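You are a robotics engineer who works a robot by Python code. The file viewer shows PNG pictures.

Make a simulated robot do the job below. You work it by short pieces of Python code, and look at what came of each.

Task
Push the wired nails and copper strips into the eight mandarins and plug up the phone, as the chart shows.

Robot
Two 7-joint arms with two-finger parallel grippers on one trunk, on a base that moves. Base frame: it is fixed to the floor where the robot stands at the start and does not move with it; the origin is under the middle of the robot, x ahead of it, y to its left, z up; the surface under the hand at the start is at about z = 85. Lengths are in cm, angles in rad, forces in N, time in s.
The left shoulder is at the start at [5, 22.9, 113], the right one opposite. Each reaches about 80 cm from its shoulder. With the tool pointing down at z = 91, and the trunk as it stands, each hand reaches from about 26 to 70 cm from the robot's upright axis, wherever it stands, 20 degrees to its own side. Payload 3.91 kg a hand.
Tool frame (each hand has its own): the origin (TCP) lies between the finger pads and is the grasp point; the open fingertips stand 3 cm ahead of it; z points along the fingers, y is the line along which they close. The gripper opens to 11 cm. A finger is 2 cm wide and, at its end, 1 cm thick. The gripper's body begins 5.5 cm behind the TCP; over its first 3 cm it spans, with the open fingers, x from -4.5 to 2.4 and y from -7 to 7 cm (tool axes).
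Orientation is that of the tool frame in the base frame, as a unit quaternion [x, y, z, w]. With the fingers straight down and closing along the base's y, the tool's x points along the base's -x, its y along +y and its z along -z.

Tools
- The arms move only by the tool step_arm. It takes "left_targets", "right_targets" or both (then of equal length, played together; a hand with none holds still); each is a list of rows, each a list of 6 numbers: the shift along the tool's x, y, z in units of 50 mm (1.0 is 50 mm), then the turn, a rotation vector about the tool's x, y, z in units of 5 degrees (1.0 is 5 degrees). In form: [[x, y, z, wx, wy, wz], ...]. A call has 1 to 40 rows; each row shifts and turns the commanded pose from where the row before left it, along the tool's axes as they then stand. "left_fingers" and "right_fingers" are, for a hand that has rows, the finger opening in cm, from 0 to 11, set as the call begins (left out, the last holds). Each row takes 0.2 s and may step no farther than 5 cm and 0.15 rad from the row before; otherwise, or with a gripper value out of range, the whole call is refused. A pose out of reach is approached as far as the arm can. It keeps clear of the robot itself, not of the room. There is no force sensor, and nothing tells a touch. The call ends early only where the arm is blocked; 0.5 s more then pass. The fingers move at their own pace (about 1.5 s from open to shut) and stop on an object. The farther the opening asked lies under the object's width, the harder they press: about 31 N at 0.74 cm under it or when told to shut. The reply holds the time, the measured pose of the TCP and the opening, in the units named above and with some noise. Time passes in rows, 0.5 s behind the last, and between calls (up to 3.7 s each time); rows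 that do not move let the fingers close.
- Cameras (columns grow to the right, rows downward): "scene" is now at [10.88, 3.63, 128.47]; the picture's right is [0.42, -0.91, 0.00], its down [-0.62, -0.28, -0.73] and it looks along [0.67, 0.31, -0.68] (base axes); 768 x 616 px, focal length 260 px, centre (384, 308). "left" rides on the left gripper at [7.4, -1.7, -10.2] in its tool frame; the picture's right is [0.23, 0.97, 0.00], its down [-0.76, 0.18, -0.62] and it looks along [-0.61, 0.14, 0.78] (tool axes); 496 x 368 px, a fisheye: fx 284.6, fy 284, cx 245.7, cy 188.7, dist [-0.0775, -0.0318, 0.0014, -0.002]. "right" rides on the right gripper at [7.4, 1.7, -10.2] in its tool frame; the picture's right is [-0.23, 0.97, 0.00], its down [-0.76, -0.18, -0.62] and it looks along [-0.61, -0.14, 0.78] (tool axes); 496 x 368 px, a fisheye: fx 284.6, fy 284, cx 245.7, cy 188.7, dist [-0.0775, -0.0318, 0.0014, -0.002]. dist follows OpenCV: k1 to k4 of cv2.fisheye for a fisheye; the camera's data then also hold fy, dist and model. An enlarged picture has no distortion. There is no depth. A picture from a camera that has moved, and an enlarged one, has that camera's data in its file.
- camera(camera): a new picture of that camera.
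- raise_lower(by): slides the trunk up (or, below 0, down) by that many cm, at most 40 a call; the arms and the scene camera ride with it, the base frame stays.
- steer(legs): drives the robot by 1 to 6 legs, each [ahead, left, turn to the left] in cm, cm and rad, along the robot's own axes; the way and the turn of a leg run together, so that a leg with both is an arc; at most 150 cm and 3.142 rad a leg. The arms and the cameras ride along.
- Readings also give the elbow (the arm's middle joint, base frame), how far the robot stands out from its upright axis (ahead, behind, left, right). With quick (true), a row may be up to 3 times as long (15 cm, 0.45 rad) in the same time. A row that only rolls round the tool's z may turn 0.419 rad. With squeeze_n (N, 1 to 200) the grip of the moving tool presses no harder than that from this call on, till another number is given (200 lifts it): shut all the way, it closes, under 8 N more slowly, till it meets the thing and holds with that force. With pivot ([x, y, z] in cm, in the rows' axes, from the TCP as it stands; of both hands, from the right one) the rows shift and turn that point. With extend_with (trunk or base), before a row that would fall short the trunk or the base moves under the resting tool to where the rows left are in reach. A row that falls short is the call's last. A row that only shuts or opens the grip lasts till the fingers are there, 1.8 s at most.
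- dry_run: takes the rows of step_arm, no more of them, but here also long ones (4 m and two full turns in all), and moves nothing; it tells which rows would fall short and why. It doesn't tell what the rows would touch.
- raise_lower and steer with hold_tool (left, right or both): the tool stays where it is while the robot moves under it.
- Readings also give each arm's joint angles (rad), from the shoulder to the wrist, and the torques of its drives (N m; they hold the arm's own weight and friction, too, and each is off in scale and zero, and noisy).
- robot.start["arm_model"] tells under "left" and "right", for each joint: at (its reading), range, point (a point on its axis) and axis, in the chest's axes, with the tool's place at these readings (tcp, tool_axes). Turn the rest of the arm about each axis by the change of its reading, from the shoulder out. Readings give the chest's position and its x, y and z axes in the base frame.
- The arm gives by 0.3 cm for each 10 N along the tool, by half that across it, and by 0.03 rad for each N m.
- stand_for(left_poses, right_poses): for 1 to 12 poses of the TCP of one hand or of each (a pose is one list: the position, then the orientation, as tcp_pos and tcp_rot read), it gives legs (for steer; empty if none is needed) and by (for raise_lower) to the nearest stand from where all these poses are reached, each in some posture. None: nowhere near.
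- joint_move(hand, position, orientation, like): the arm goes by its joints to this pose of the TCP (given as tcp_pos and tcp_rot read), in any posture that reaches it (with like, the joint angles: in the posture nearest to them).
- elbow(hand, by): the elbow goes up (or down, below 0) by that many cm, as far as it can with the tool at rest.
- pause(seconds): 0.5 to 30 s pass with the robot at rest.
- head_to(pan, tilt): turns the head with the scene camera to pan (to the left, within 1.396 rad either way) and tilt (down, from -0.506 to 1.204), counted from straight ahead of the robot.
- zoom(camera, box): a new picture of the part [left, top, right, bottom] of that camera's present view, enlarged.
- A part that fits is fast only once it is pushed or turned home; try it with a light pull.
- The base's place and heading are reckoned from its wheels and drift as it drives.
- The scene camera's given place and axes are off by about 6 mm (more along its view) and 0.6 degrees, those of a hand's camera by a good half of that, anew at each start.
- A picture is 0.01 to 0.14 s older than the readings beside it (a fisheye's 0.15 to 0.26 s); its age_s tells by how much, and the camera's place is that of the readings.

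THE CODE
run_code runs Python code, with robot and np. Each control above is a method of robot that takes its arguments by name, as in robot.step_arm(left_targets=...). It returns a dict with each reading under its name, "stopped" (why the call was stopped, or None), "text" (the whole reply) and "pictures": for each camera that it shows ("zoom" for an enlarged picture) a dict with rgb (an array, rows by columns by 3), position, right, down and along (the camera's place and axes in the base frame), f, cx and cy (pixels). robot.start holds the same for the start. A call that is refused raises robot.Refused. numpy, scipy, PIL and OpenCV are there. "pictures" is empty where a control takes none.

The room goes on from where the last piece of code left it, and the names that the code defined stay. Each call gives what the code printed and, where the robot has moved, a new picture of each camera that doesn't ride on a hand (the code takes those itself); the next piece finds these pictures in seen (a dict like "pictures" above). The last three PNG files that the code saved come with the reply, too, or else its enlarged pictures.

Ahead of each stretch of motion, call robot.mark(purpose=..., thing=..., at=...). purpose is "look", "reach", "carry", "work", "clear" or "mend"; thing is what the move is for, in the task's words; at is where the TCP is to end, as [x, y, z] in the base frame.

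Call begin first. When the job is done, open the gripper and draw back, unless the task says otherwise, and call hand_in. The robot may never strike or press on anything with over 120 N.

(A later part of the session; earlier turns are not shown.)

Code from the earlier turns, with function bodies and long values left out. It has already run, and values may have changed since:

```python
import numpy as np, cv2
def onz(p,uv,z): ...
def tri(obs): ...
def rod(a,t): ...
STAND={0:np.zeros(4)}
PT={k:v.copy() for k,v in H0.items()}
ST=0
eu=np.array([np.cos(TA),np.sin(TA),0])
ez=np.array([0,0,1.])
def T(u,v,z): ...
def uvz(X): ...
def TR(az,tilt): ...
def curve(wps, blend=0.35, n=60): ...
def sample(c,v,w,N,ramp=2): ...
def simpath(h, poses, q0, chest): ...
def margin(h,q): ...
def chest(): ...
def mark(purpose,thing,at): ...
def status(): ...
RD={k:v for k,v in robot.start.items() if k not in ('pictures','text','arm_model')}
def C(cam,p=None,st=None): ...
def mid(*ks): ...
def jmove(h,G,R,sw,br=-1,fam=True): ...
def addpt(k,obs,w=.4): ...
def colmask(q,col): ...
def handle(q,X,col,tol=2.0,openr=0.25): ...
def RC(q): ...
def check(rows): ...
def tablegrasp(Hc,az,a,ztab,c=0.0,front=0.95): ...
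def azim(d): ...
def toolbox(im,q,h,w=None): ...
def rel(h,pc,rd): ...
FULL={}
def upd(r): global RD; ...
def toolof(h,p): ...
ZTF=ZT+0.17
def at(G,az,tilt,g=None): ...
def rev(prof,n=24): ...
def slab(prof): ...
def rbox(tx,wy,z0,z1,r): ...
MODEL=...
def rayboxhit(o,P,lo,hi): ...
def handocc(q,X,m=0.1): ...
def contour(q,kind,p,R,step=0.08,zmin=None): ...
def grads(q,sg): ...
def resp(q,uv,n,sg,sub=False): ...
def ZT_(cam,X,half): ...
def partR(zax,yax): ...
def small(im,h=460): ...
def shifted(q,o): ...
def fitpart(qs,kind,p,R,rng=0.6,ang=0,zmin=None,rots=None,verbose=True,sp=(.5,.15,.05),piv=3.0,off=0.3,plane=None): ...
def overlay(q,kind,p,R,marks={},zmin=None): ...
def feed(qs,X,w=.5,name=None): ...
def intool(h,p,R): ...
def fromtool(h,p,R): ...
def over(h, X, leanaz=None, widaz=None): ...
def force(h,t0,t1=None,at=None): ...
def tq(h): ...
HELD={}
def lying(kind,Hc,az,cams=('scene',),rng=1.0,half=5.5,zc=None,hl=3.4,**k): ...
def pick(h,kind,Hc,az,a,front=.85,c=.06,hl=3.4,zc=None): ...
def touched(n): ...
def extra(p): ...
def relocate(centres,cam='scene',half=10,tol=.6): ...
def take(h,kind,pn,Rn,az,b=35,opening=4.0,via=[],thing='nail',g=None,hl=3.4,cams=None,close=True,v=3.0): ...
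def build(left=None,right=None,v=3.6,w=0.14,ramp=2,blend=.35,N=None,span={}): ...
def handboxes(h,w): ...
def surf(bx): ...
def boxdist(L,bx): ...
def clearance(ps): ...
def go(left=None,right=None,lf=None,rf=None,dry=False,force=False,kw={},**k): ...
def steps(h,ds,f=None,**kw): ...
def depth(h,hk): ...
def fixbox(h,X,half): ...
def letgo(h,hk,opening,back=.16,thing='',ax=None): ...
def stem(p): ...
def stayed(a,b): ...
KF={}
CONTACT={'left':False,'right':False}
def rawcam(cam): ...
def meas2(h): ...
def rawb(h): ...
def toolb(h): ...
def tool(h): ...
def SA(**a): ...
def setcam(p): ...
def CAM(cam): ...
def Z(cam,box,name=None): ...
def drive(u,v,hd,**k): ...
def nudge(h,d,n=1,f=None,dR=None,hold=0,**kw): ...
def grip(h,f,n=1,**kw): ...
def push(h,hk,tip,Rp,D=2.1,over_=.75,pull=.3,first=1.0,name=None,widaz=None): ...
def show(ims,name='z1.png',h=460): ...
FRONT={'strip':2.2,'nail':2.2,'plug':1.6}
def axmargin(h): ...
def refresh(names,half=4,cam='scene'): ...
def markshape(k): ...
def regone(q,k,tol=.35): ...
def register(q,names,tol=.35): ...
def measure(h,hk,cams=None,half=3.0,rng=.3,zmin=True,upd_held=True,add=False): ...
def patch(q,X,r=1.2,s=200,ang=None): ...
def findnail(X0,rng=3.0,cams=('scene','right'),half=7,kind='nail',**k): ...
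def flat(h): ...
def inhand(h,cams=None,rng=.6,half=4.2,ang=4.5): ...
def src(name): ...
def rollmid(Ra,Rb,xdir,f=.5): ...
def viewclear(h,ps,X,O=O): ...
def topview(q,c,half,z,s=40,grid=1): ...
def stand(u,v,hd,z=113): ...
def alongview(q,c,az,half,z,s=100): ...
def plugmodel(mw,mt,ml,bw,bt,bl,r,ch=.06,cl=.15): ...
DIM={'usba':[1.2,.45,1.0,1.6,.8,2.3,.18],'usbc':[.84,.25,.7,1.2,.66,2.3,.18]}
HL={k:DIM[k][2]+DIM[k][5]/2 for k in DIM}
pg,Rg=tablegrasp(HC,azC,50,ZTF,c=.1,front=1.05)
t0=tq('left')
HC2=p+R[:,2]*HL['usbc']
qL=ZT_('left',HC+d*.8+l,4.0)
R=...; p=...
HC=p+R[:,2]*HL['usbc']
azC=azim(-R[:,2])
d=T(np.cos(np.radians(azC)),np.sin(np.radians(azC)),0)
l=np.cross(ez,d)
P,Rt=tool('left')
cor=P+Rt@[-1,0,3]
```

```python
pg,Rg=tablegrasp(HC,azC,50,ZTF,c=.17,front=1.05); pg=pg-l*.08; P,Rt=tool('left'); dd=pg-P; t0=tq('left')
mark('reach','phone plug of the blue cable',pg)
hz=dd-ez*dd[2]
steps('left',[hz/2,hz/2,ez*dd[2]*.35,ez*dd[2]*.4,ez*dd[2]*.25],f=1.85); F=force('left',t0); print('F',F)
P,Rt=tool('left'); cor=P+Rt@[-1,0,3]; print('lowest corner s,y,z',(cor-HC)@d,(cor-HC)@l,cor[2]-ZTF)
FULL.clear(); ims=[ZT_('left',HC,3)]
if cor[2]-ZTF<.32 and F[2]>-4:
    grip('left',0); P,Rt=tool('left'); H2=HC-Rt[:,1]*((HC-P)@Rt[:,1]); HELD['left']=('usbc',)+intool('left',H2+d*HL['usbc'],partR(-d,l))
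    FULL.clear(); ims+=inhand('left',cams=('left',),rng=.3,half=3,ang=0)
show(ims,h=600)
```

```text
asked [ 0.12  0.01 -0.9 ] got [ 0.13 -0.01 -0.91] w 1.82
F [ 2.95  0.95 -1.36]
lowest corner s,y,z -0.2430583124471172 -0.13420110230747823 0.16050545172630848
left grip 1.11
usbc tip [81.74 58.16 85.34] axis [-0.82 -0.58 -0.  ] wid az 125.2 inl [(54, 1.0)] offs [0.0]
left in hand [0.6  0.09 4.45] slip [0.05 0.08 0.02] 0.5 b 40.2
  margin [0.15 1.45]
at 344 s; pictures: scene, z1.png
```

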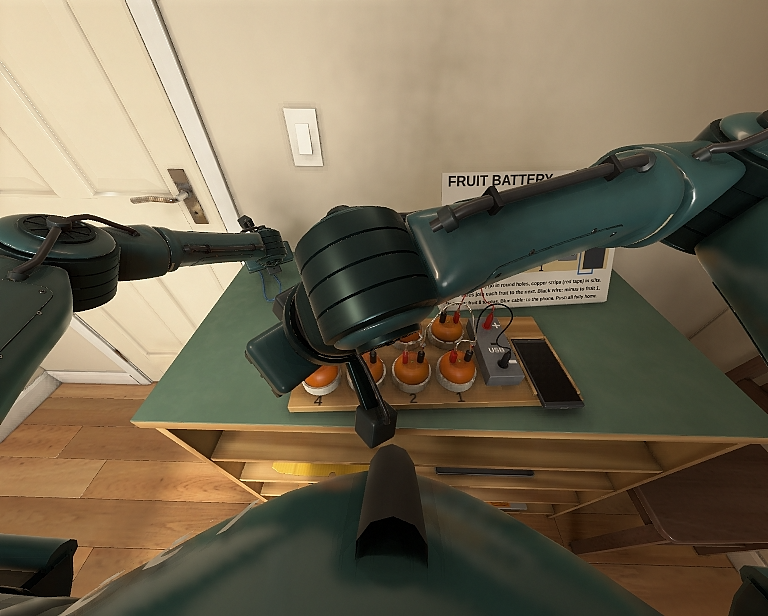

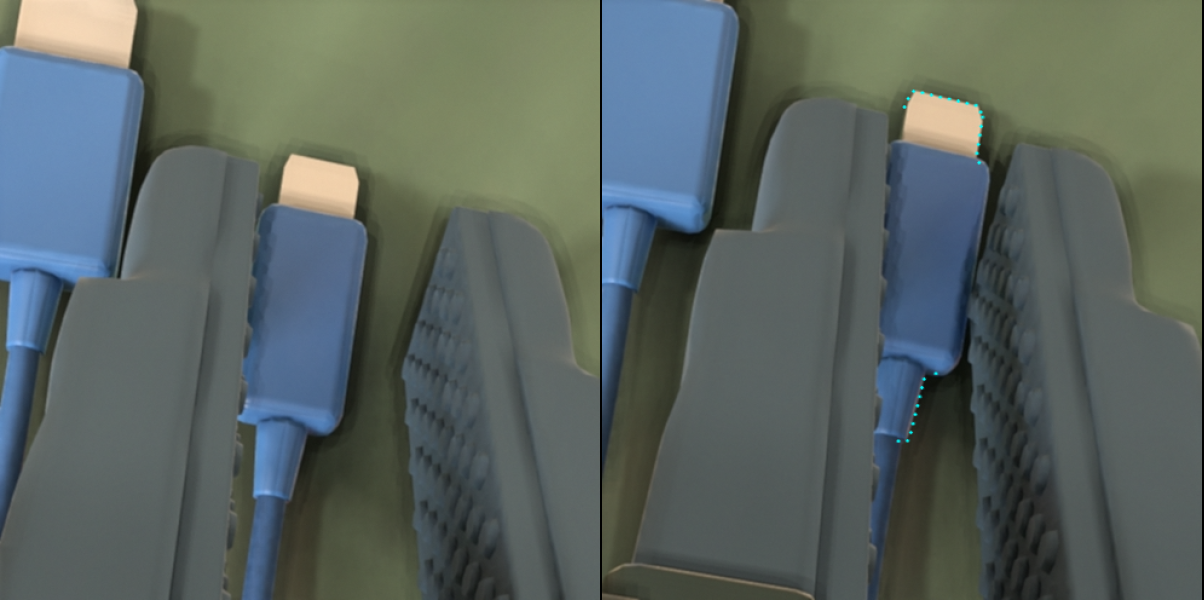

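```python
gC=HELD['left'][1]+HELD['left'][2][:,2]*HL['usbc']; print(gC)
Pl,Rl=tool('left')
def atC(G,az,t): R=TR(az,t); return G-R@gC,R
for az,t in [(10,60),(0,70),(-15,70)]:
    Lw=[(Pl+ez*5,Rl),atC(T(74,56,119),25,62),atC(T(49,45,133),az,t)]
    ps=go(left=Lw,v=3.5,ramp=4,dry=True)
    Q,E,PP=simpath('left',ps['left'],RD['left_joint angles'],chest()); print(Q[[len(Q)//2,-1]].round(2),E.max(0)); print(uvz(PP[-1][[3,5]]).round(0))
```

```text
[-0.59  0.08  3.04]
clear: hands 20.8 @ 22 {'left': (np.float64(0.5), 'table', 0), 'right': (np.float64(7.1), '4n', 0)} of 23
DRY 23 rows: every row is in reach
[[ 2.17  0.84 -1.92  1.59  0.98 -1.25 -1.89]
 [ 2.6   0.94 -1.54  2.01  1.5  -1.73 -1.99]] [0. 0.]
[[ 23.  67. 130.]
 [ 30.  42. 145.]]
clear: hands 20.1 @ 22 {'left': (np.float64(0.5), 'table', 0), 'right': (np.float64(7.1), '4n', 0)} of 23
DRY 23 rows: every row is in reach
[[ 2.17  0.85 -1.92  1.6   0.96 -1.23 -1.88]
 [ 2.57  1.11 -1.51  2.16  1.41 -1.51 -2.08]] [0. 0.]
[[ 21.  70. 126.]
 [ 28.  45. 141.]]
clear: hands 22.3 @ 22 {'left': (np.float64(0.5), 'table', 0), 'right': (np.float64(7.1), '4n', 0)} of 23
DRY 23 rows: every row is in reach
[[ 2.16  0.86 -1.92  1.61  0.96 -1.21 -1.9 ]
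 [ 2.52  1.24 -1.48  2.12  1.58 -1.3  -2.38]] [0. 0.]
[[ 19.  72. 123.]
 [ 29.  50. 141.]]
at 344 s; pictures: scene
```

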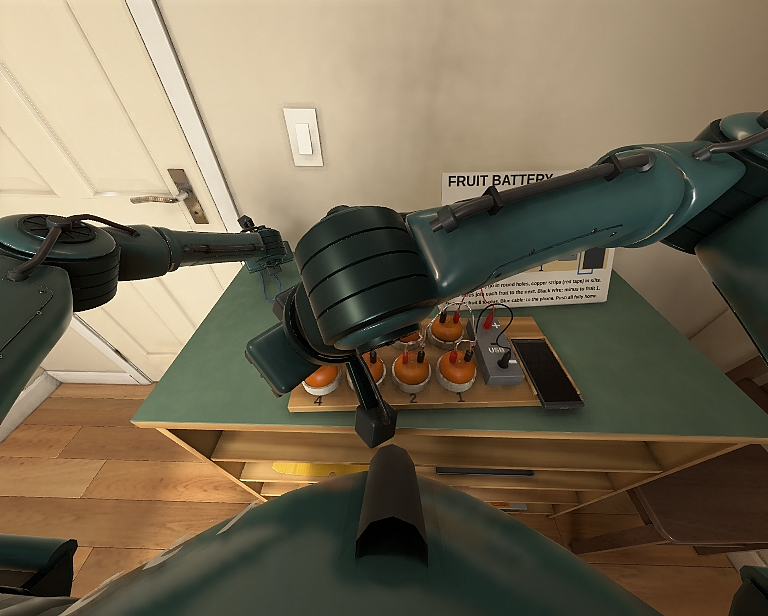

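```python
Lw=[(Pl+ez*5,Rl),atC(T(74,56,120),25,62),atC(T(49,45,133),0,70)]
mark('carry','blue cable',Lw[-1][0])
r=go(left=Lw,v=3.0,ramp=5)
FULL.clear(); ims=inhand('left',cams=('scene','left'),rng=.5,half=3,ang=6); show(ims)
```

```text
clear: hands 20.1 @ 26 {'left': (np.float64(0.4), 'table', 0), 'right': (np.float64(7.1), '4n', 0)} of 27
left 27 rows; err [ 0.09 -0.02  0.09] 0.33 deg w 1.08 q [ 2.6   1.1  -1.54  2.15  1.42 -1.5  -2.08] elb [ 21.  70. 127.]
usbc tip [ 50.79  45.01 133.73] axis [-0.94  0.   -0.35] wid az 90.1 inl [(68, 0.0), (50, 0.98)] offs [0.0, 0.0]
left in hand [0.61 0.05 4.42] slip [ 0.01 -0.02 -0.03] 0.4 b 40.5
  margin [0.13 1.43]
at 351 s; pictures: scene, z1.png
```

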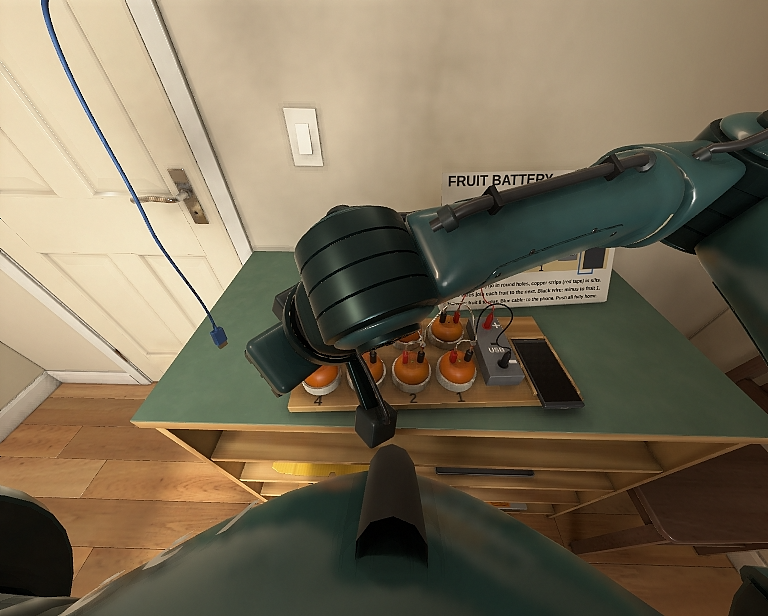

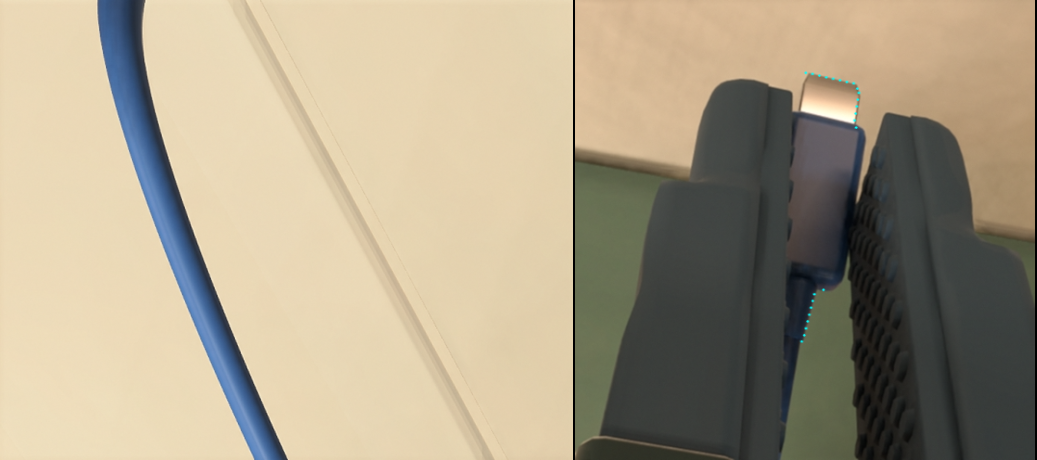

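```python
DIM['usba']=[1.2,.45,.9,1.6,.8,2.3,.18]; MODEL['usba']=plugmodel(*DIM['usba']); FRONT['usba']=.9; HL['usba']=2.05
FULL.clear(); sc=C(CAM('scene')); X0=onz(sc,(219,336),99.5); print(uvz(X0))
qs=[ZT_(c,X0,4) for c in ('scene','right')]
show(qs+[CAM('right')])
```

```text
[42.45 45.73 99.5 ]
at 353 s; pictures: z1.png
```

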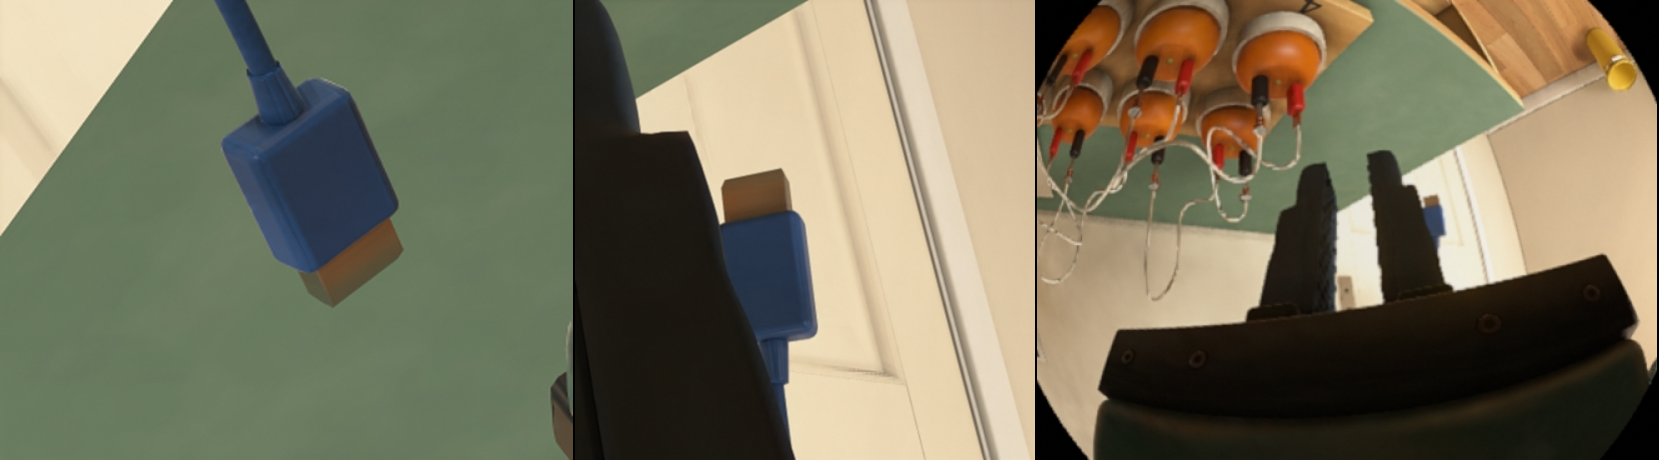

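```python
def tri2(q1,u1,q2,u2): return tri([(q1,u1),(q2,u2)])
s1=qs[0]['rgb'].shape[0]/460; s2=qs[1]['rgb'].shape[0]/460
X,res_=tri2(qs[0],np.array([352,272])*s1,qs[1],np.array([755-575,176])*s2); print(uvz(X),res_)
res=[]
for a0 in (130,150,170):
    R0=partR(ez,T(np.cos(np.radians(a0)),np.sin(np.radians(a0)),0))
    p,R=fitpart(qs,'usba',X,R0,rng=.5,off=.15,sp=(.5,.15,.3),ang=5,piv=2.)
    res.append((p,R))
show([overlay(q,'usba',*res[1]) for q in qs],h=600)
```

```text
[42.78 45.58 98.13] [0.04 0.04]
usba tip [42.63 45.31 98.19] axis [ 0.07 -0.06  1.  ] wid az 125.7 inl [(199, 0.66), (75, 0.96)] offs [0.0, 0.0]
usba tip [42.64 45.34 98.23] axis [ 0.08 -0.05  1.  ] wid az 159.4 inl [(198, 0.96), (73, 1.0)] offs [0.01, 0.02]
usba tip [42.64 45.33 98.24] axis [ 0.08 -0.05  1.  ] wid az 160.0 inl [(199, 0.95), (73, 1.0)] offs [0.01, 0.02]
at 353 s; pictures: z1.png
```

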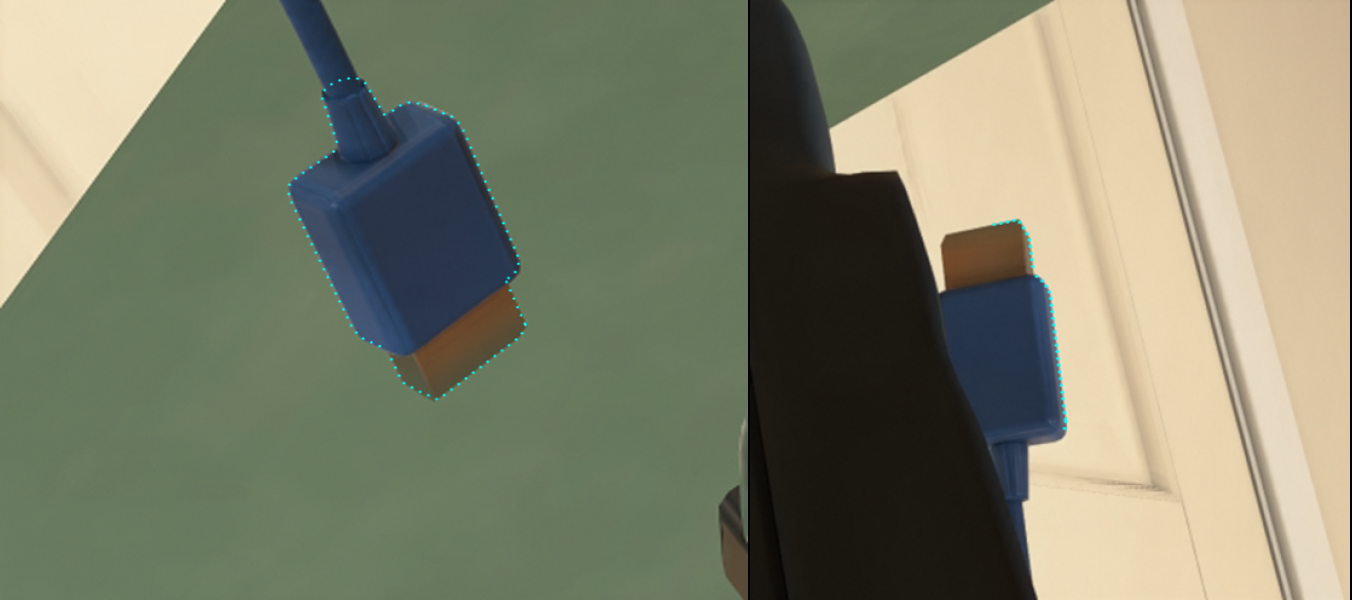

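```python
pA,RA=res[1]; Pl,Rl=tool('left'); cv=pA+RA[:,2]*2; 
for ang in (22,30):
    Rz=rod(ez,np.radians(ang)); Lw=[(cv+Rz@(Pl-cv),Rz@Rl)]
    p2=cv+Rz@(pA-cv); R2=Rz@RA
    Hn=p2+R2[:,2]*HL['usba']; lz=R2[:,1]*np.sign(-R2[:,1]@eu); ax=R2[:,2]; tb=np.radians(38)
    z_=-ax*np.cos(tb)-lz*np.sin(tb); x_=lz*np.cos(tb)-ax*np.sin(tb); R_=np.stack([x_,np.cross(z_,x_),z_],1); gA=np.array([.05,0,2.6]); tg=(Hn-R_@gA,R_)
    Rw=[(tg[0]+lz*4.5,R_)]
    ps=go(left=Lw,right=Rw,dry=True,v=2.5)
    for h in ps:
        Q,E,PP=simpath(h,ps[h],RD[h+'_joint angles'],chest()); print(h,Q[-1].round(2),E.max(0),uvz(PP[-1][[3,5]]).round(0).tolist())
```

```text
clear: hands 12.3 @ 7 {'left': (np.float64(37.9), '4s', 6), 'right': (np.float64(6.7), '4s', 2)} of 9
DRY 9 rows: right hand would fall short: row 7, 8, 9 (row 7: joint 2 at its end (1 is at the shoulder); short by 1.2 cm and 0.07 rad; no clear posture reaches the last pose from here; it does with the base 0.0 cm ahead and 10.0 to the left; it does with the tool turned by [0.192, 0.436, 0.209] rad about the base axes; with extend_with the robot looks for a place from which the rows are in reach)
left [ 2.61  0.93 -1.58  2.13  1.29 -1.84 -1.81] [0. 0.] [[23.0, 67.0, 130.0], [30.0, 40.0, 141.0]]
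right [ 2.86 -0.38 -2.07  1.58  2.23 -0.73  2.18] [14.44  0.62] [[21.0, 11.0, 140.0], [33.0, 36.0, 128.0]]
clear: hands 12.4 @ 7 {'left': (np.float64(37.7), '4s', 7), 'right': (np.float64(6.6), '4s', 2)} of 8
DRY 8 rows: right hand would fall short: row 7, 8 (row 7: joint 2 at its end (1 is at the shoulder); short by 1.3 cm and 0.07 rad; no clear posture reaches the last pose from here; it does with the base 0.0 cm ahead and 10.0 to the left; it does with the tool turned by [0.07, 0.227, 0.105] rad about the base axes; with extend_with the robot looks for a place from which the rows are in reach)
left [ 2.63  0.86 -1.64  2.1   1.27 -1.94 -1.72] [0. 0.] [[23.0, 66.0, 132.0], [31.0, 38.0, 141.0]]
right [ 1.45 -0.38 -1.36  1.69  0.93 -1.99  1.8 ] [5.92 0.23] [[40.0, 11.0, 110.0], [29.0, 38.0, 118.0]]
at 353 s; pictures: scene
```

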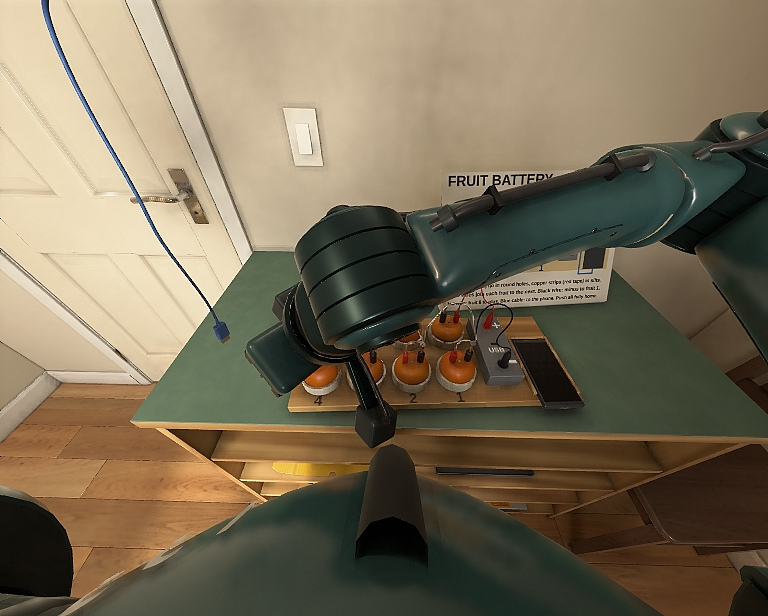

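```python
print(src('drive'),src('relocate'),src('ZT_'),src('regone'),src('shifted'))
st=stand(-4,-10,0); c0=chest(); sh=st[0]-c0[0]; sh[2]=0
Pl,Rl=tool('left'); Pr,Rr=tool('right')
def grasp_hang(p2,R2,lean,b=38,gA=np.array([.05,0,2.6]),hl=2.05):
    Hn=p2+R2[:,2]*hl; ld=T(np.cos(np.radians(lean)),np.sin(np.radians(lean)),0); lz=R2[:,1]*np.sign(R2[:,1]@ld); ax=R2[:,2]; tb=np.radians(b)
    z_=-ax*np.cos(tb)-lz*np.sin(tb); x_=lz*np.cos(tb)-ax*np.sin(tb); R_=np.stack([x_,np.cross(z_,x_),z_],1); return (Hn-R_@gA,R_),lz
for ang,X in [(-25,(35,-8)),(-35,(35,-8)),(-45,(35,-8)),(-45,(34,-2))]:
    Rz=rod(ez,np.radians(ang)); c2=T(X[0],X[1],cv[2]); Lt=(c2+Rz@(Pl-cv),Rz@Rl); tg,lz=grasp_hang(c2+Rz@(pA-cv),Rz@RA,-50)
    print(ang,X,'lean',round(azim(lz)))
    for h,w,s in (('left',[Lt],(Pl+sh,Rl)),('right',[(tg[0]+lz*4.5,tg[1]),tg],(Pr+sh,Rr))):
        c=sample(curve([s]+w),3,.12,20); Q,E,PP=simpath(h,c,RD[h+'_joint angles'],st); print('  ',h,Q[-1].round(2),min(margin(h,q).min() for q in Q).round(2),E.max(0),uvz(PP[-1][[3,5]]).round(0).tolist())
```

```text
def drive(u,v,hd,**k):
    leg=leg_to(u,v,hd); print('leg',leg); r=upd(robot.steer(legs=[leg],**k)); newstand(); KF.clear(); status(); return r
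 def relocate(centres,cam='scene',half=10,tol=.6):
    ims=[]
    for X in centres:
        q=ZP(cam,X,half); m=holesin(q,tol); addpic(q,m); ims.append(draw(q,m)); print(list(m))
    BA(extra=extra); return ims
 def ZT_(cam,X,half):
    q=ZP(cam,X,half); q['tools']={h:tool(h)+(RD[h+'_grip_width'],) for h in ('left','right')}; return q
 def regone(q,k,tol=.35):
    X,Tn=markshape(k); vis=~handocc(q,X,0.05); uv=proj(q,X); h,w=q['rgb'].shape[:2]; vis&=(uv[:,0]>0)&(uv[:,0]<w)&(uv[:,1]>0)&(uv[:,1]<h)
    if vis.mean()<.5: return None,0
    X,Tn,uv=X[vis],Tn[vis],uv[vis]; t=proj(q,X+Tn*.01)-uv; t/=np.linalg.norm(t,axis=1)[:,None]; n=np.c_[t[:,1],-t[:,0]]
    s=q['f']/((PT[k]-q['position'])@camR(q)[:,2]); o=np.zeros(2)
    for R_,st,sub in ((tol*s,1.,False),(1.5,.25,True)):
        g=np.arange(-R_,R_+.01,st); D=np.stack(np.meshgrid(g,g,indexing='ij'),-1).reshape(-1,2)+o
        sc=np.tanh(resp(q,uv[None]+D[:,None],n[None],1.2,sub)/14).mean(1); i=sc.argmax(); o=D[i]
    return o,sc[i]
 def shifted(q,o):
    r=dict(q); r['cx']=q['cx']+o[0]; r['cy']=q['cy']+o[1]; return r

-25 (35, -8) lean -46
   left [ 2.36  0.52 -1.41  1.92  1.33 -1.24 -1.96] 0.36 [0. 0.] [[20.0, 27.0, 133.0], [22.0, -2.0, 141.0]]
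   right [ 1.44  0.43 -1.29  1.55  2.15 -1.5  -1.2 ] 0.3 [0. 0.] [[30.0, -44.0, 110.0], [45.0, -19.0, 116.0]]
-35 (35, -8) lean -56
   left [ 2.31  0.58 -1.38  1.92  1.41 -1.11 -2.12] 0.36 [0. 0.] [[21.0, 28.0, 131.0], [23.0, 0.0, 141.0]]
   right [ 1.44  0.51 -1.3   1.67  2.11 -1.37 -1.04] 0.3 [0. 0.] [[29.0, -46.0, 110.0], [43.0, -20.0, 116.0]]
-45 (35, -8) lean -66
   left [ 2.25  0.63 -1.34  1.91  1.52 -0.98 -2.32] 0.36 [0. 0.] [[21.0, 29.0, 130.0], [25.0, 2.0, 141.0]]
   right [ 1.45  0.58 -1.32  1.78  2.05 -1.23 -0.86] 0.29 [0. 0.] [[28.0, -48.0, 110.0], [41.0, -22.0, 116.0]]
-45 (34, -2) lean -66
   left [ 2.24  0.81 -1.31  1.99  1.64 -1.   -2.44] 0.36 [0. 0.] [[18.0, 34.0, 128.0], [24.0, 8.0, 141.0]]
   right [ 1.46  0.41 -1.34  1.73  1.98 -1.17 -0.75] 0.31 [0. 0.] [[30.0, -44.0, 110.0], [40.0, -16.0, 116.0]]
at 353 s; pictures: none, as the robot has not moved
```

```python
FULL.clear(); qPh0=ZT_('scene',T(41.5,-8,87.3),2.2); qU0=ZT_('scene',PT['usb'],2.5); print(regone(qU0,'usb'))
mark('carry','blue cable to the phone and the USB box',Pl+sh)
r=drive(-4,-10,0)
FULL.clear(); ims=relocate([PT['usb']],half=5,tol=1.0); status(); print(STAND[ST]-STAND[ST-1])
qPh1=ZT_('scene',T(41.5,-8,87.3),3); show(ims+[qPh1])
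```

```text
(array([ 1.81, -0.19]), np.float64(0.5808967793407498))
leg [-11.622937532321187, -30.541762391423635, 0.0005276458593694855]
t 356.0 chest [ -3.9  -9.8 113.3] hd -0.1 out [42.0, 29.5, 55.8, 32.0]
left G [ 37.21  14.77 133.92] z [ 0.94 -0.   -0.35] x [0.35 0.   0.94] w 1.08 q [ 2.6   1.1  -1.54  2.15  1.42 -1.5  -2.08] elb [  9.  40. 127.]
right G [ 26.56   1.75 102.4 ] z [ 0.35  0.45 -0.82] x [-0.51 -0.64 -0.57] w 1.46 q [ 1.83  0.16 -1.5   2.2   1.26 -1.27  1.24] elb [ 31. -35. 121.]
[]
n 176 median res 0.15 cost 37.2 it 12
scene [0.2  0.   0.31] [-0.11 -0.01 -0.43] sd [0.12 0.14 0.13] [0.12 0.12 0.1 ]
left [0.   0.41 0.38] [-0.41  0.14  0.06] sd [0.09 0.13 0.1 ] [0.14 0.13 0.12]
right [-0.34 -0.02  0.94] [-0.07 -0.01 -0.02] sd [0.09 0.12 0.1 ] [0.13 0.13 0.12]
stand 1 [0.07 0.19 0.01] -0.028 sd [0.06 0.07]
stand 2 [0.14 0.26 0.  ] 0.138 sd [0.08 0.09]
pose noise rms 0.032 0.0004
bad []
t 356.0 chest [ -3.9  -9.8 113.3] hd -0.1 out [42.0, 29.5, 55.8, 32.0]
left G [ 37.21  14.77 133.92] z [ 0.94 -0.   -0.35] x [0.35 0.   0.94] w 1.08 q [ 2.6   1.1  -1.54  2.15  1.42 -1.5  -2.08] elb [  9.  40. 127.]
right G [ 26.56   1.75 102.4 ] z [ 0.35  0.45 -0.82] x [-0.51 -0.64 -0.57] w 1.46 q [ 1.83  0.16 -1.5   2.2   1.26 -1.27  1.24] elb [ 31. -35. 121.]
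[-0.  0.  0. -0.]
at 359 s; pictures: scene, z1.png
```

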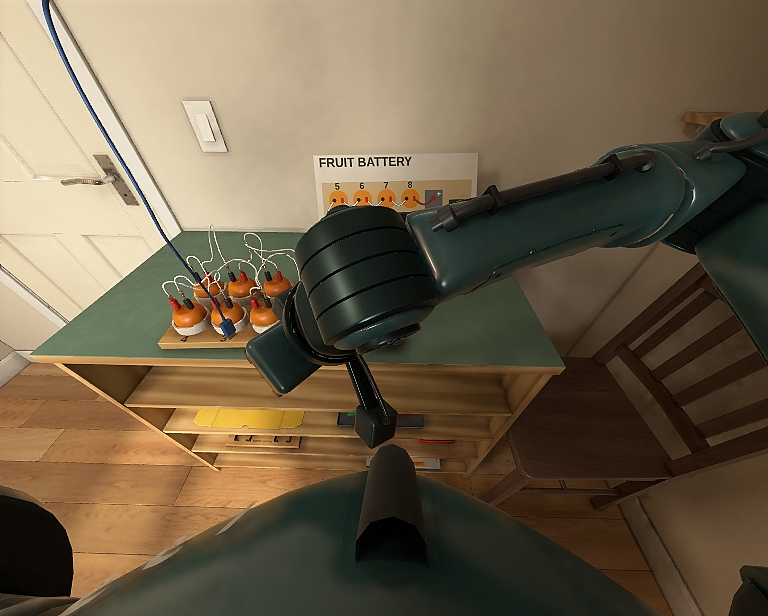

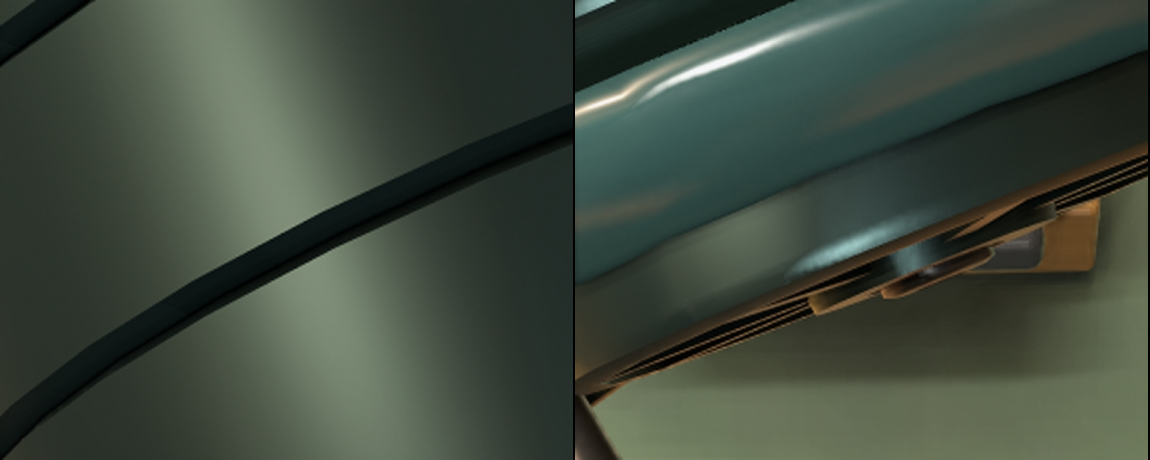

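```python
Pl2,Rl2=tool('left'); shv=Pl2-Pl; cv1=cv+shv; pA1=pA+shv
Rz=rod(ez,np.radians(-45)); c2=T(35,-4,cv1[2]); Lt=(c2+Rz@(Pl2-cv1),Rz@Rl2); pA2=c2+Rz@(pA1-cv1); RA2=Rz@RA
tg,lz=grasp_hang(pA2,RA2,-60)
mark('reach','USB plug of the blue cable',tg[0])
r=go(left=[Lt],right=[(tg[0]+lz*5.5,tg[1])],rf=3.4,v=2.2,ramp=6,span={'right':(0,.7)})
FULL.clear(); show([ZT_('scene',pA2+ez*2,6),ZT_('right',pA2+ez*2,6)])
```

```text
clear: hands 18.7 @ 19 {'left': (np.float64(37.6), '1n', 7), 'right': (np.float64(12.8), 'minus', 10)} of 20
left 20 rows; err [-0.    0.01 -0.08] 0.12 deg w 1.08 q [ 2.31  0.76 -1.42  1.96  1.63 -0.93 -2.41] elb [ 18.  33. 130.]
right 20 rows; err [-0.06 -0.1   0.03] 0.13 deg w 3.39 q [ 1.45  0.59 -1.34  1.71  2.08 -1.25 -0.95] elb [ 28. -48. 110.]
at 365 s; pictures: scene, z1.png
```

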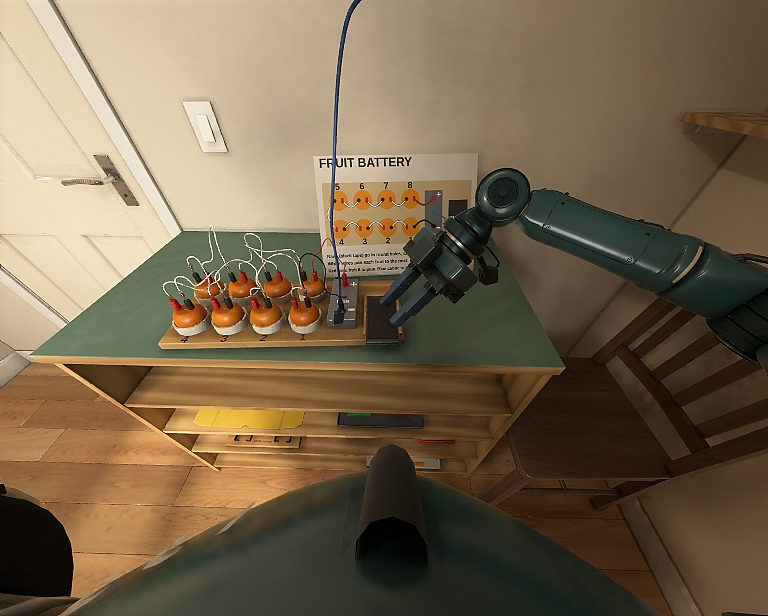

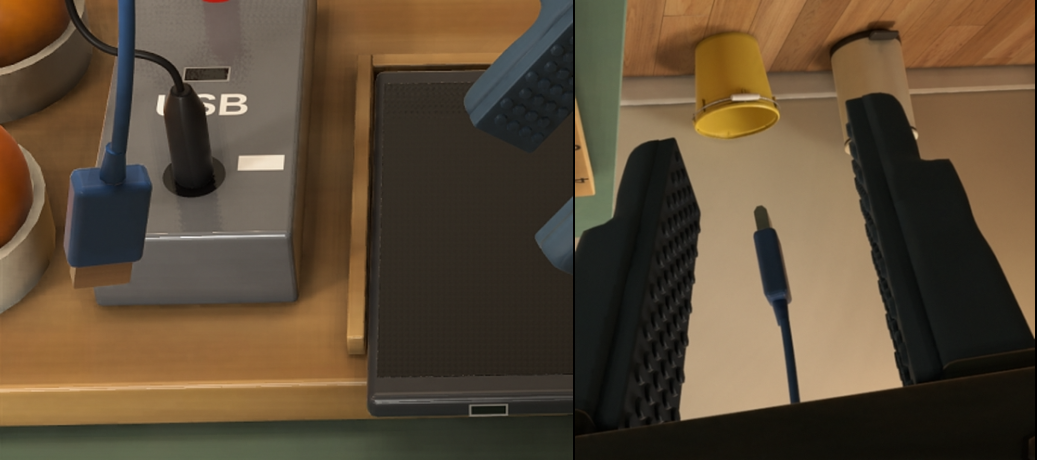

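```python
FULL.clear(); ims=relocate([PT['usb']],half=4,tol=1.2); print(STAND[ST]-STAND[ST-1])
qU1=ZT_('scene',PT['usb'],2.5); print(regone(qU1,'usb',1.))
qPh1=ZT_('scene',T(41.5,-8,87.3),2.2); show([qPh0,qPh1],'a.png',h=616)
show(ims+[ZT_('scene',pA2+ez*2,5),ZT_('right',pA2+ez*2,5)],'b.png')
```

```text
['usb']
n 177 median res 0.15 cost 37.2 it 16
scene [0.2  0.   0.31] [-0.11 -0.01 -0.43] sd [0.12 0.14 0.13] [0.12 0.12 0.1 ]
left [0.   0.41 0.38] [-0.41  0.14  0.06] sd [0.09 0.13 0.1 ] [0.14 0.13 0.12]
right [-0.34 -0.02  0.94] [-0.07 -0.01 -0.02] sd [0.09 0.12 0.1 ] [0.13 0.13 0.12]
stand 2 [0.14 0.26 0.  ] 0.138 sd [0.08 0.09]
stand 3 [0.08 0.08 0.  ] 0.069 sd [1.06 3.42]
pose noise rms 0.031 0.00039
bad []
[-0.06 -0.18 -0.   -0.  ]
(array([-0.22,  0.28]), np.float64(0.7260229538182325))
at 367 s; pictures: a.png, b.png
```

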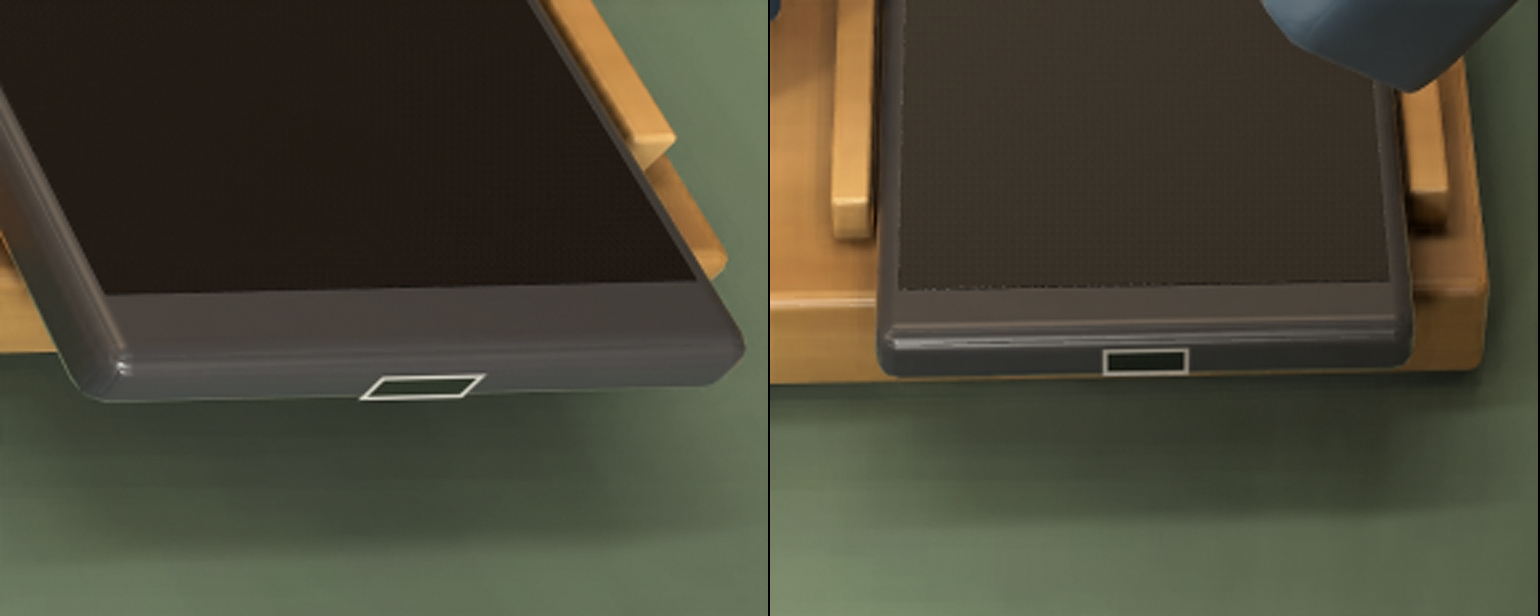

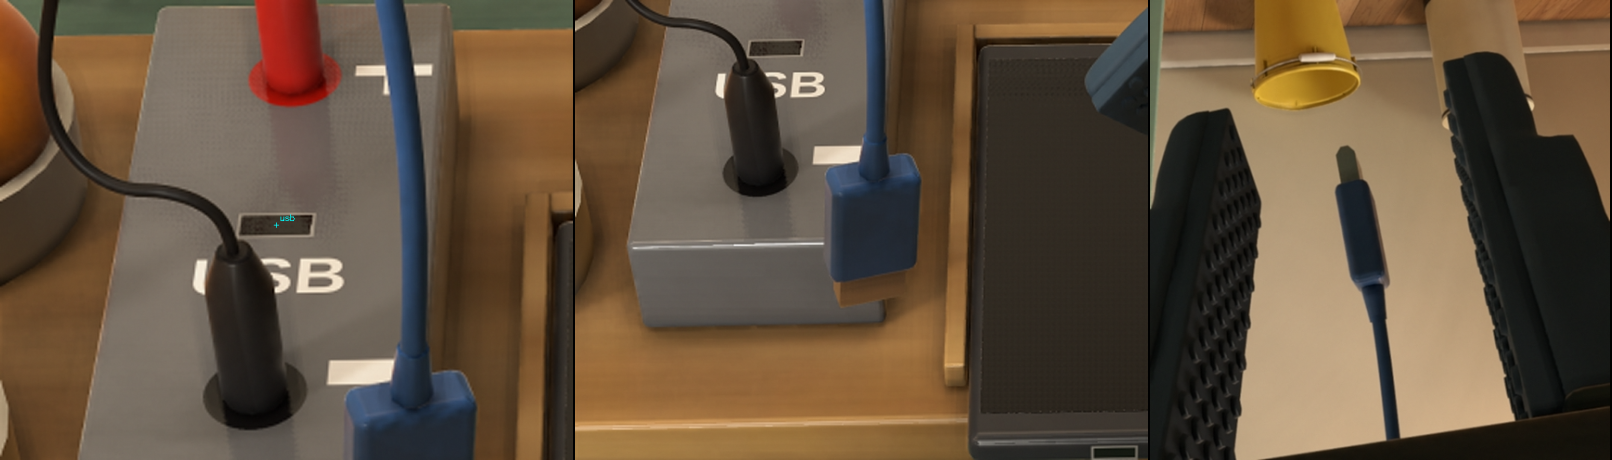

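```python
c0=np.array([[383,376],[485,373.5],[464,397.5],[361,400]]); c1=np.array([[1103,350],[1188.5,349],[1188.5,374],[1103,375.5]])-[770,0]
qPh0c=C(qPh0['raw'],None,2) if False else qPh0
Xs=[tri([(qPh0,a),(qPh1,b)]) for a,b in zip(c0,c1)]
for X,r_ in Xs: print(uvz(X),r_)
PH=np.mean([x[0] for x in Xs],0); print('port',uvz(PH))
for i in range(2):
    FULL.clear(); qs=[ZT_(c,pA2+ez*2,4) for c in ('scene','right')]
    p,R=fitpart(qs,'usba',pA2,RA2,rng=1.5,off=.15,sp=(.5,.15,.3),ang=5,piv=2.)
show([overlay(q,'usba',p,R) for q in qs])
```

```text
[40.55 -7.43 87.62] [0.02 0.02]
[40.65 -8.49 87.6 ] [0.03 0.03]
[40.62 -8.5  87.13] [0.02 0.02]
[40.53 -7.42 87.13] [0.02 0.02]
port [40.59 -7.96 87.37]
usba tip [35.28 -3.74 98.27] axis [-0.01 -0.1   0.99] wid az 112.5 inl [(173, 0.85), (184, 0.96)] offs [0.01, 0.01]
usba tip [35.28 -3.74 98.27] axis [-0.01 -0.1   0.99] wid az 112.5 inl [(173, 0.84), (184, 0.96)] offs [0.01, 0.01]
at 367 s; pictures: z1.png
```

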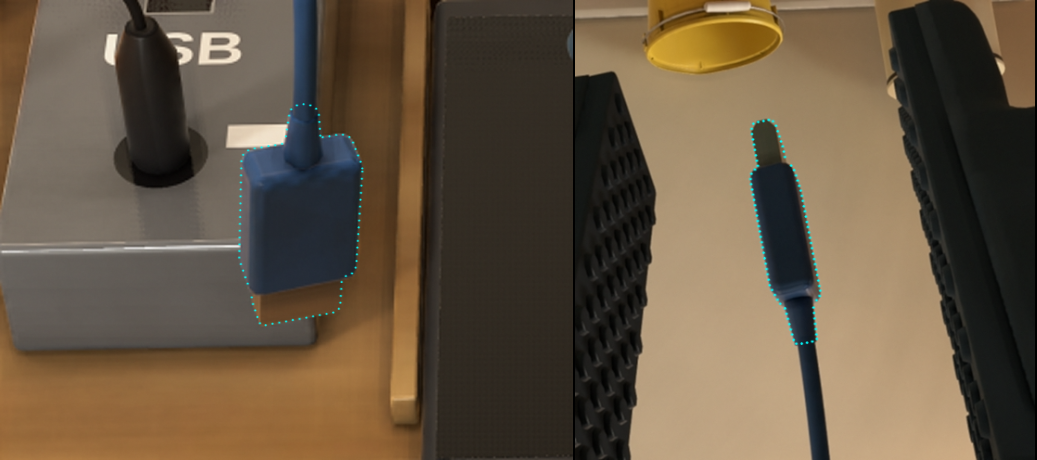

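```python
pA3,RA3=p,R; gA=np.array([.0,0,2.6])
tg,lz=grasp_hang(pA3,RA3,-60,b=38,gA=gA); mark('reach','USB plug of the blue cable',tg[0])
r=go(right=[tg],v=2.0)
FULL.clear(); qs=[ZT_(c,pA3+ez*2,4) for c in ('scene','right')]
p,R=fitpart(qs,'usba',pA3,RA3,rng=1.2,off=.15,sp=(.5,.15,.3),ang=4,piv=2.); print(intool('right',p+R[:,2]*2.05,R))
show([overlay(q,'usba',p,R) for q in qs])
```

```text
clear: hands 14.4 @ 4 {'left': (np.float64(39.6), 'minus', 0), 'right': (np.float64(10.7), 'minus', 3)} of 5
right 5 rows; err [0.01 0.02 0.02] 0.15 deg w 3.39 q [ 1.47  0.47 -1.36  1.75  1.99 -1.16 -0.78] elb [ 29. -45. 111.]
usba tip [35.3  -3.82 98.31] axis [-0.01 -0.09  1.  ] wid az 112.3 inl [(98, 0.9), (186, 0.98)] offs [0.04, 0.03]
(array([0.04, 0.03, 2.54]), array([[ 0.  , -0.78, -0.62],
       [-1.  , -0.  ,  0.01],
       [-0.01,  0.62, -0.78]]))
at 369 s; pictures: scene, z1.png
```

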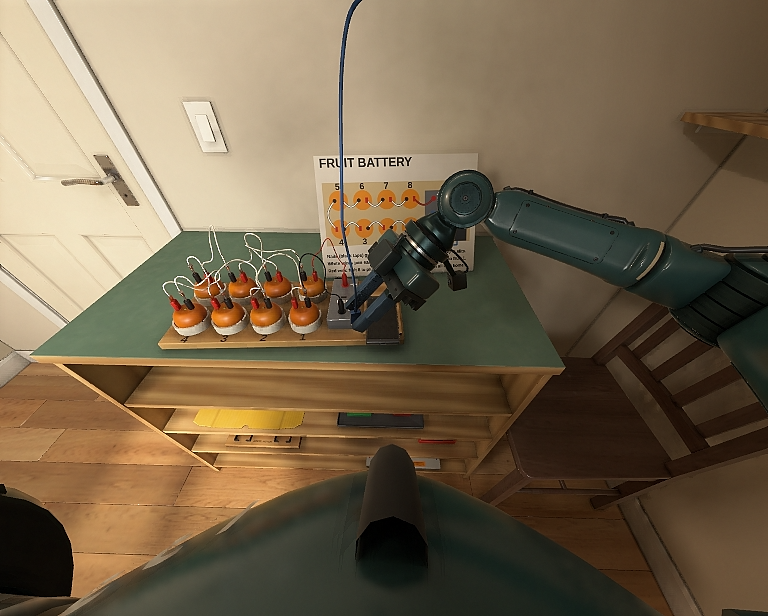

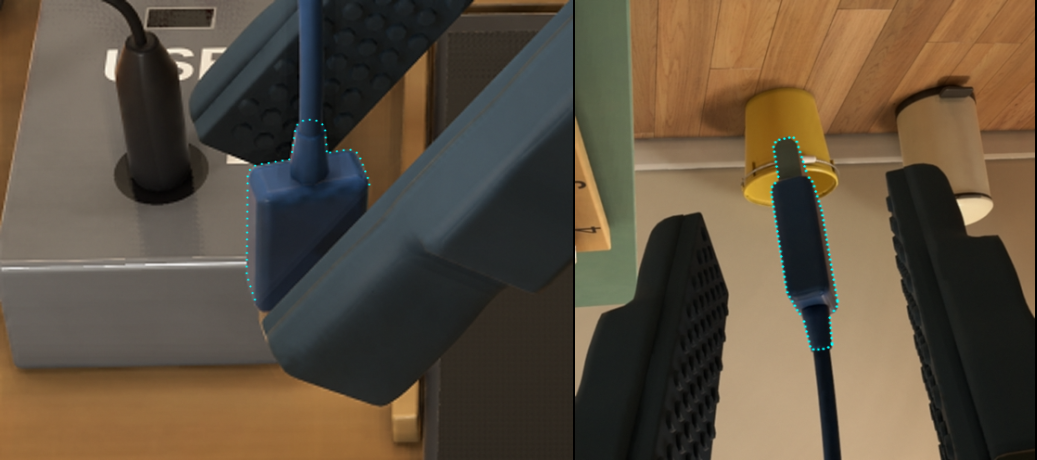

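```python
grip('right',0); P,Rt=tool('right'); p2=p-Rt[:,1]*((p+R[:,2]*2.05-P)@Rt[:,1]); a,b=intool('right',p2,R)
yy=b[:,1].copy(); yy[1]=0; zz=b[:,2].copy(); zz[1]=0; HELD['right']=('usba',a,partR(zz,yy)); FULL.clear(); ims=inhand('right',half=3.2,rng=.4,ang=3); show(ims)
azP=4.8; dP=T(np.cos(np.radians(azP)),np.sin(np.radians(azP)),0); lP=np.cross(ez,dP)
def atphone(X):
    k,pt,Rt=HELD['left']; Rw=partR(-dP,lP*np.sign(Rt[1,1]))@Rt.T; return X-Rw@pt,Rw
hov=atphone(PH-dP*1.0); print(uvz(hov[1][:,2]),uvz(hov[1][:,0]))
Lw=[atC(T(35,-6,108),-10,58),atphone(PH-dP*3.5+ez*2.5),hov]
Rw=[over('right',T(36,-18,92.5),leanaz=-105)]
ps=go(left=Lw,right=Rw,dry=True,span={'right':(.08,.6)},v=3.2)
for h in ps:
    Q,E,PP=simpath(h,ps[h],RD[h+'_joint angles'],chest()); print(h,Q[-1].round(2),min(margin(h,q).min() for q in Q).round(2),E.max(0),uvz(PP[-1][[3,5]]).round(0).tolist())
def tail(h,ps_): k,pt,Rt=HELD[h]; return ps_[0]+ps_[1]@(pt+Rt[:,2]*4)
print(np.linalg.norm(tail('left',tool('left'))-tail('right',tool('right'))).round(1),[round(float(np.linalg.norm(tail('left',a)-tail('right',b))),1) for a,b in zip(ps['left'],ps['right'])])
cam=ps['right'][-1][0]+ps['right'][-1][1]@[7.4,1.7,-10.2]; q={'position':cam,'tools':{h:ps[h][-1]+(1.0,) for h in ps}}
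print(uvz(cam),handocc(q,np.array([PH,PH-dP*1,PH-dP*1.7,PH-dP*2.5,PH+ez*.4]),.2))
```

```text
right grip 0.69
usba tip [35.35 -3.81 98.28] axis [-0.01 -0.09  1.  ] wid az 112.4 inl [(40, 0.82), (58, 0.97)] offs [0.01, 0.01]
right in hand [ 1.35 -0.03  4.16] slip [ 0.03 -0.01  0.02] 0.3 b 38.4
  margin [0.23 1.47]
[0.76 0.07 0.65] [ 0.65  0.04 -0.76]
clear: hands 3.4 @ 7 {'left': (np.float64(-17.3), 'table', 32), 'right': (np.float64(8.7), 'table', 19)} of 33
DRY 33 rows: left hand would fall short: row 9, 10, 11, 12, 13, 14, 15, 16, 17, 18, 19, 20, 21, 22, 23, 24, 25, 26, 27, 28, 29, 30, 31 (row 9: joint 4 at its end (1 is at the shoulder); short by 0.8 cm and 0.017 rad; another posture of the arm reaches the last pose; with extend_with the robot looks for a place from which the rows are in reach)
left [ 0.39  0.18 -1.46  1.31 -1.85 -1.67  1.98] 0.02 [3.83 0.03] [[13.0, 16.0, 85.0], [21.0, -10.0, 73.0]]
right [ 1.38  0.99 -1.42  2.18  1.58 -0.96 -0.16] 0.33 [0. 0.] [[19.0, -58.0, 110.0], [33.0, -31.0, 111.0]]
30.3 [29.5, 27.2, 24.1, 21.1, 18.2, 15.5, 12.9, 10.5, 8.3, 7.2, 7.0, 7.0, 7.0, 7.2, 7.5, 7.9, 8.3, 8.9, 9.3, 9.2, 9.0, 8.9, 8.9, 8.9, 9.1, 9.3, 9.7, 10.1, 10.6, 11.2, 12.0, 12.9, 13.3]
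[ 30.81 -30.75 100.  ] [False False False  True False]
at 370 s; pictures: scene, z1.png
```

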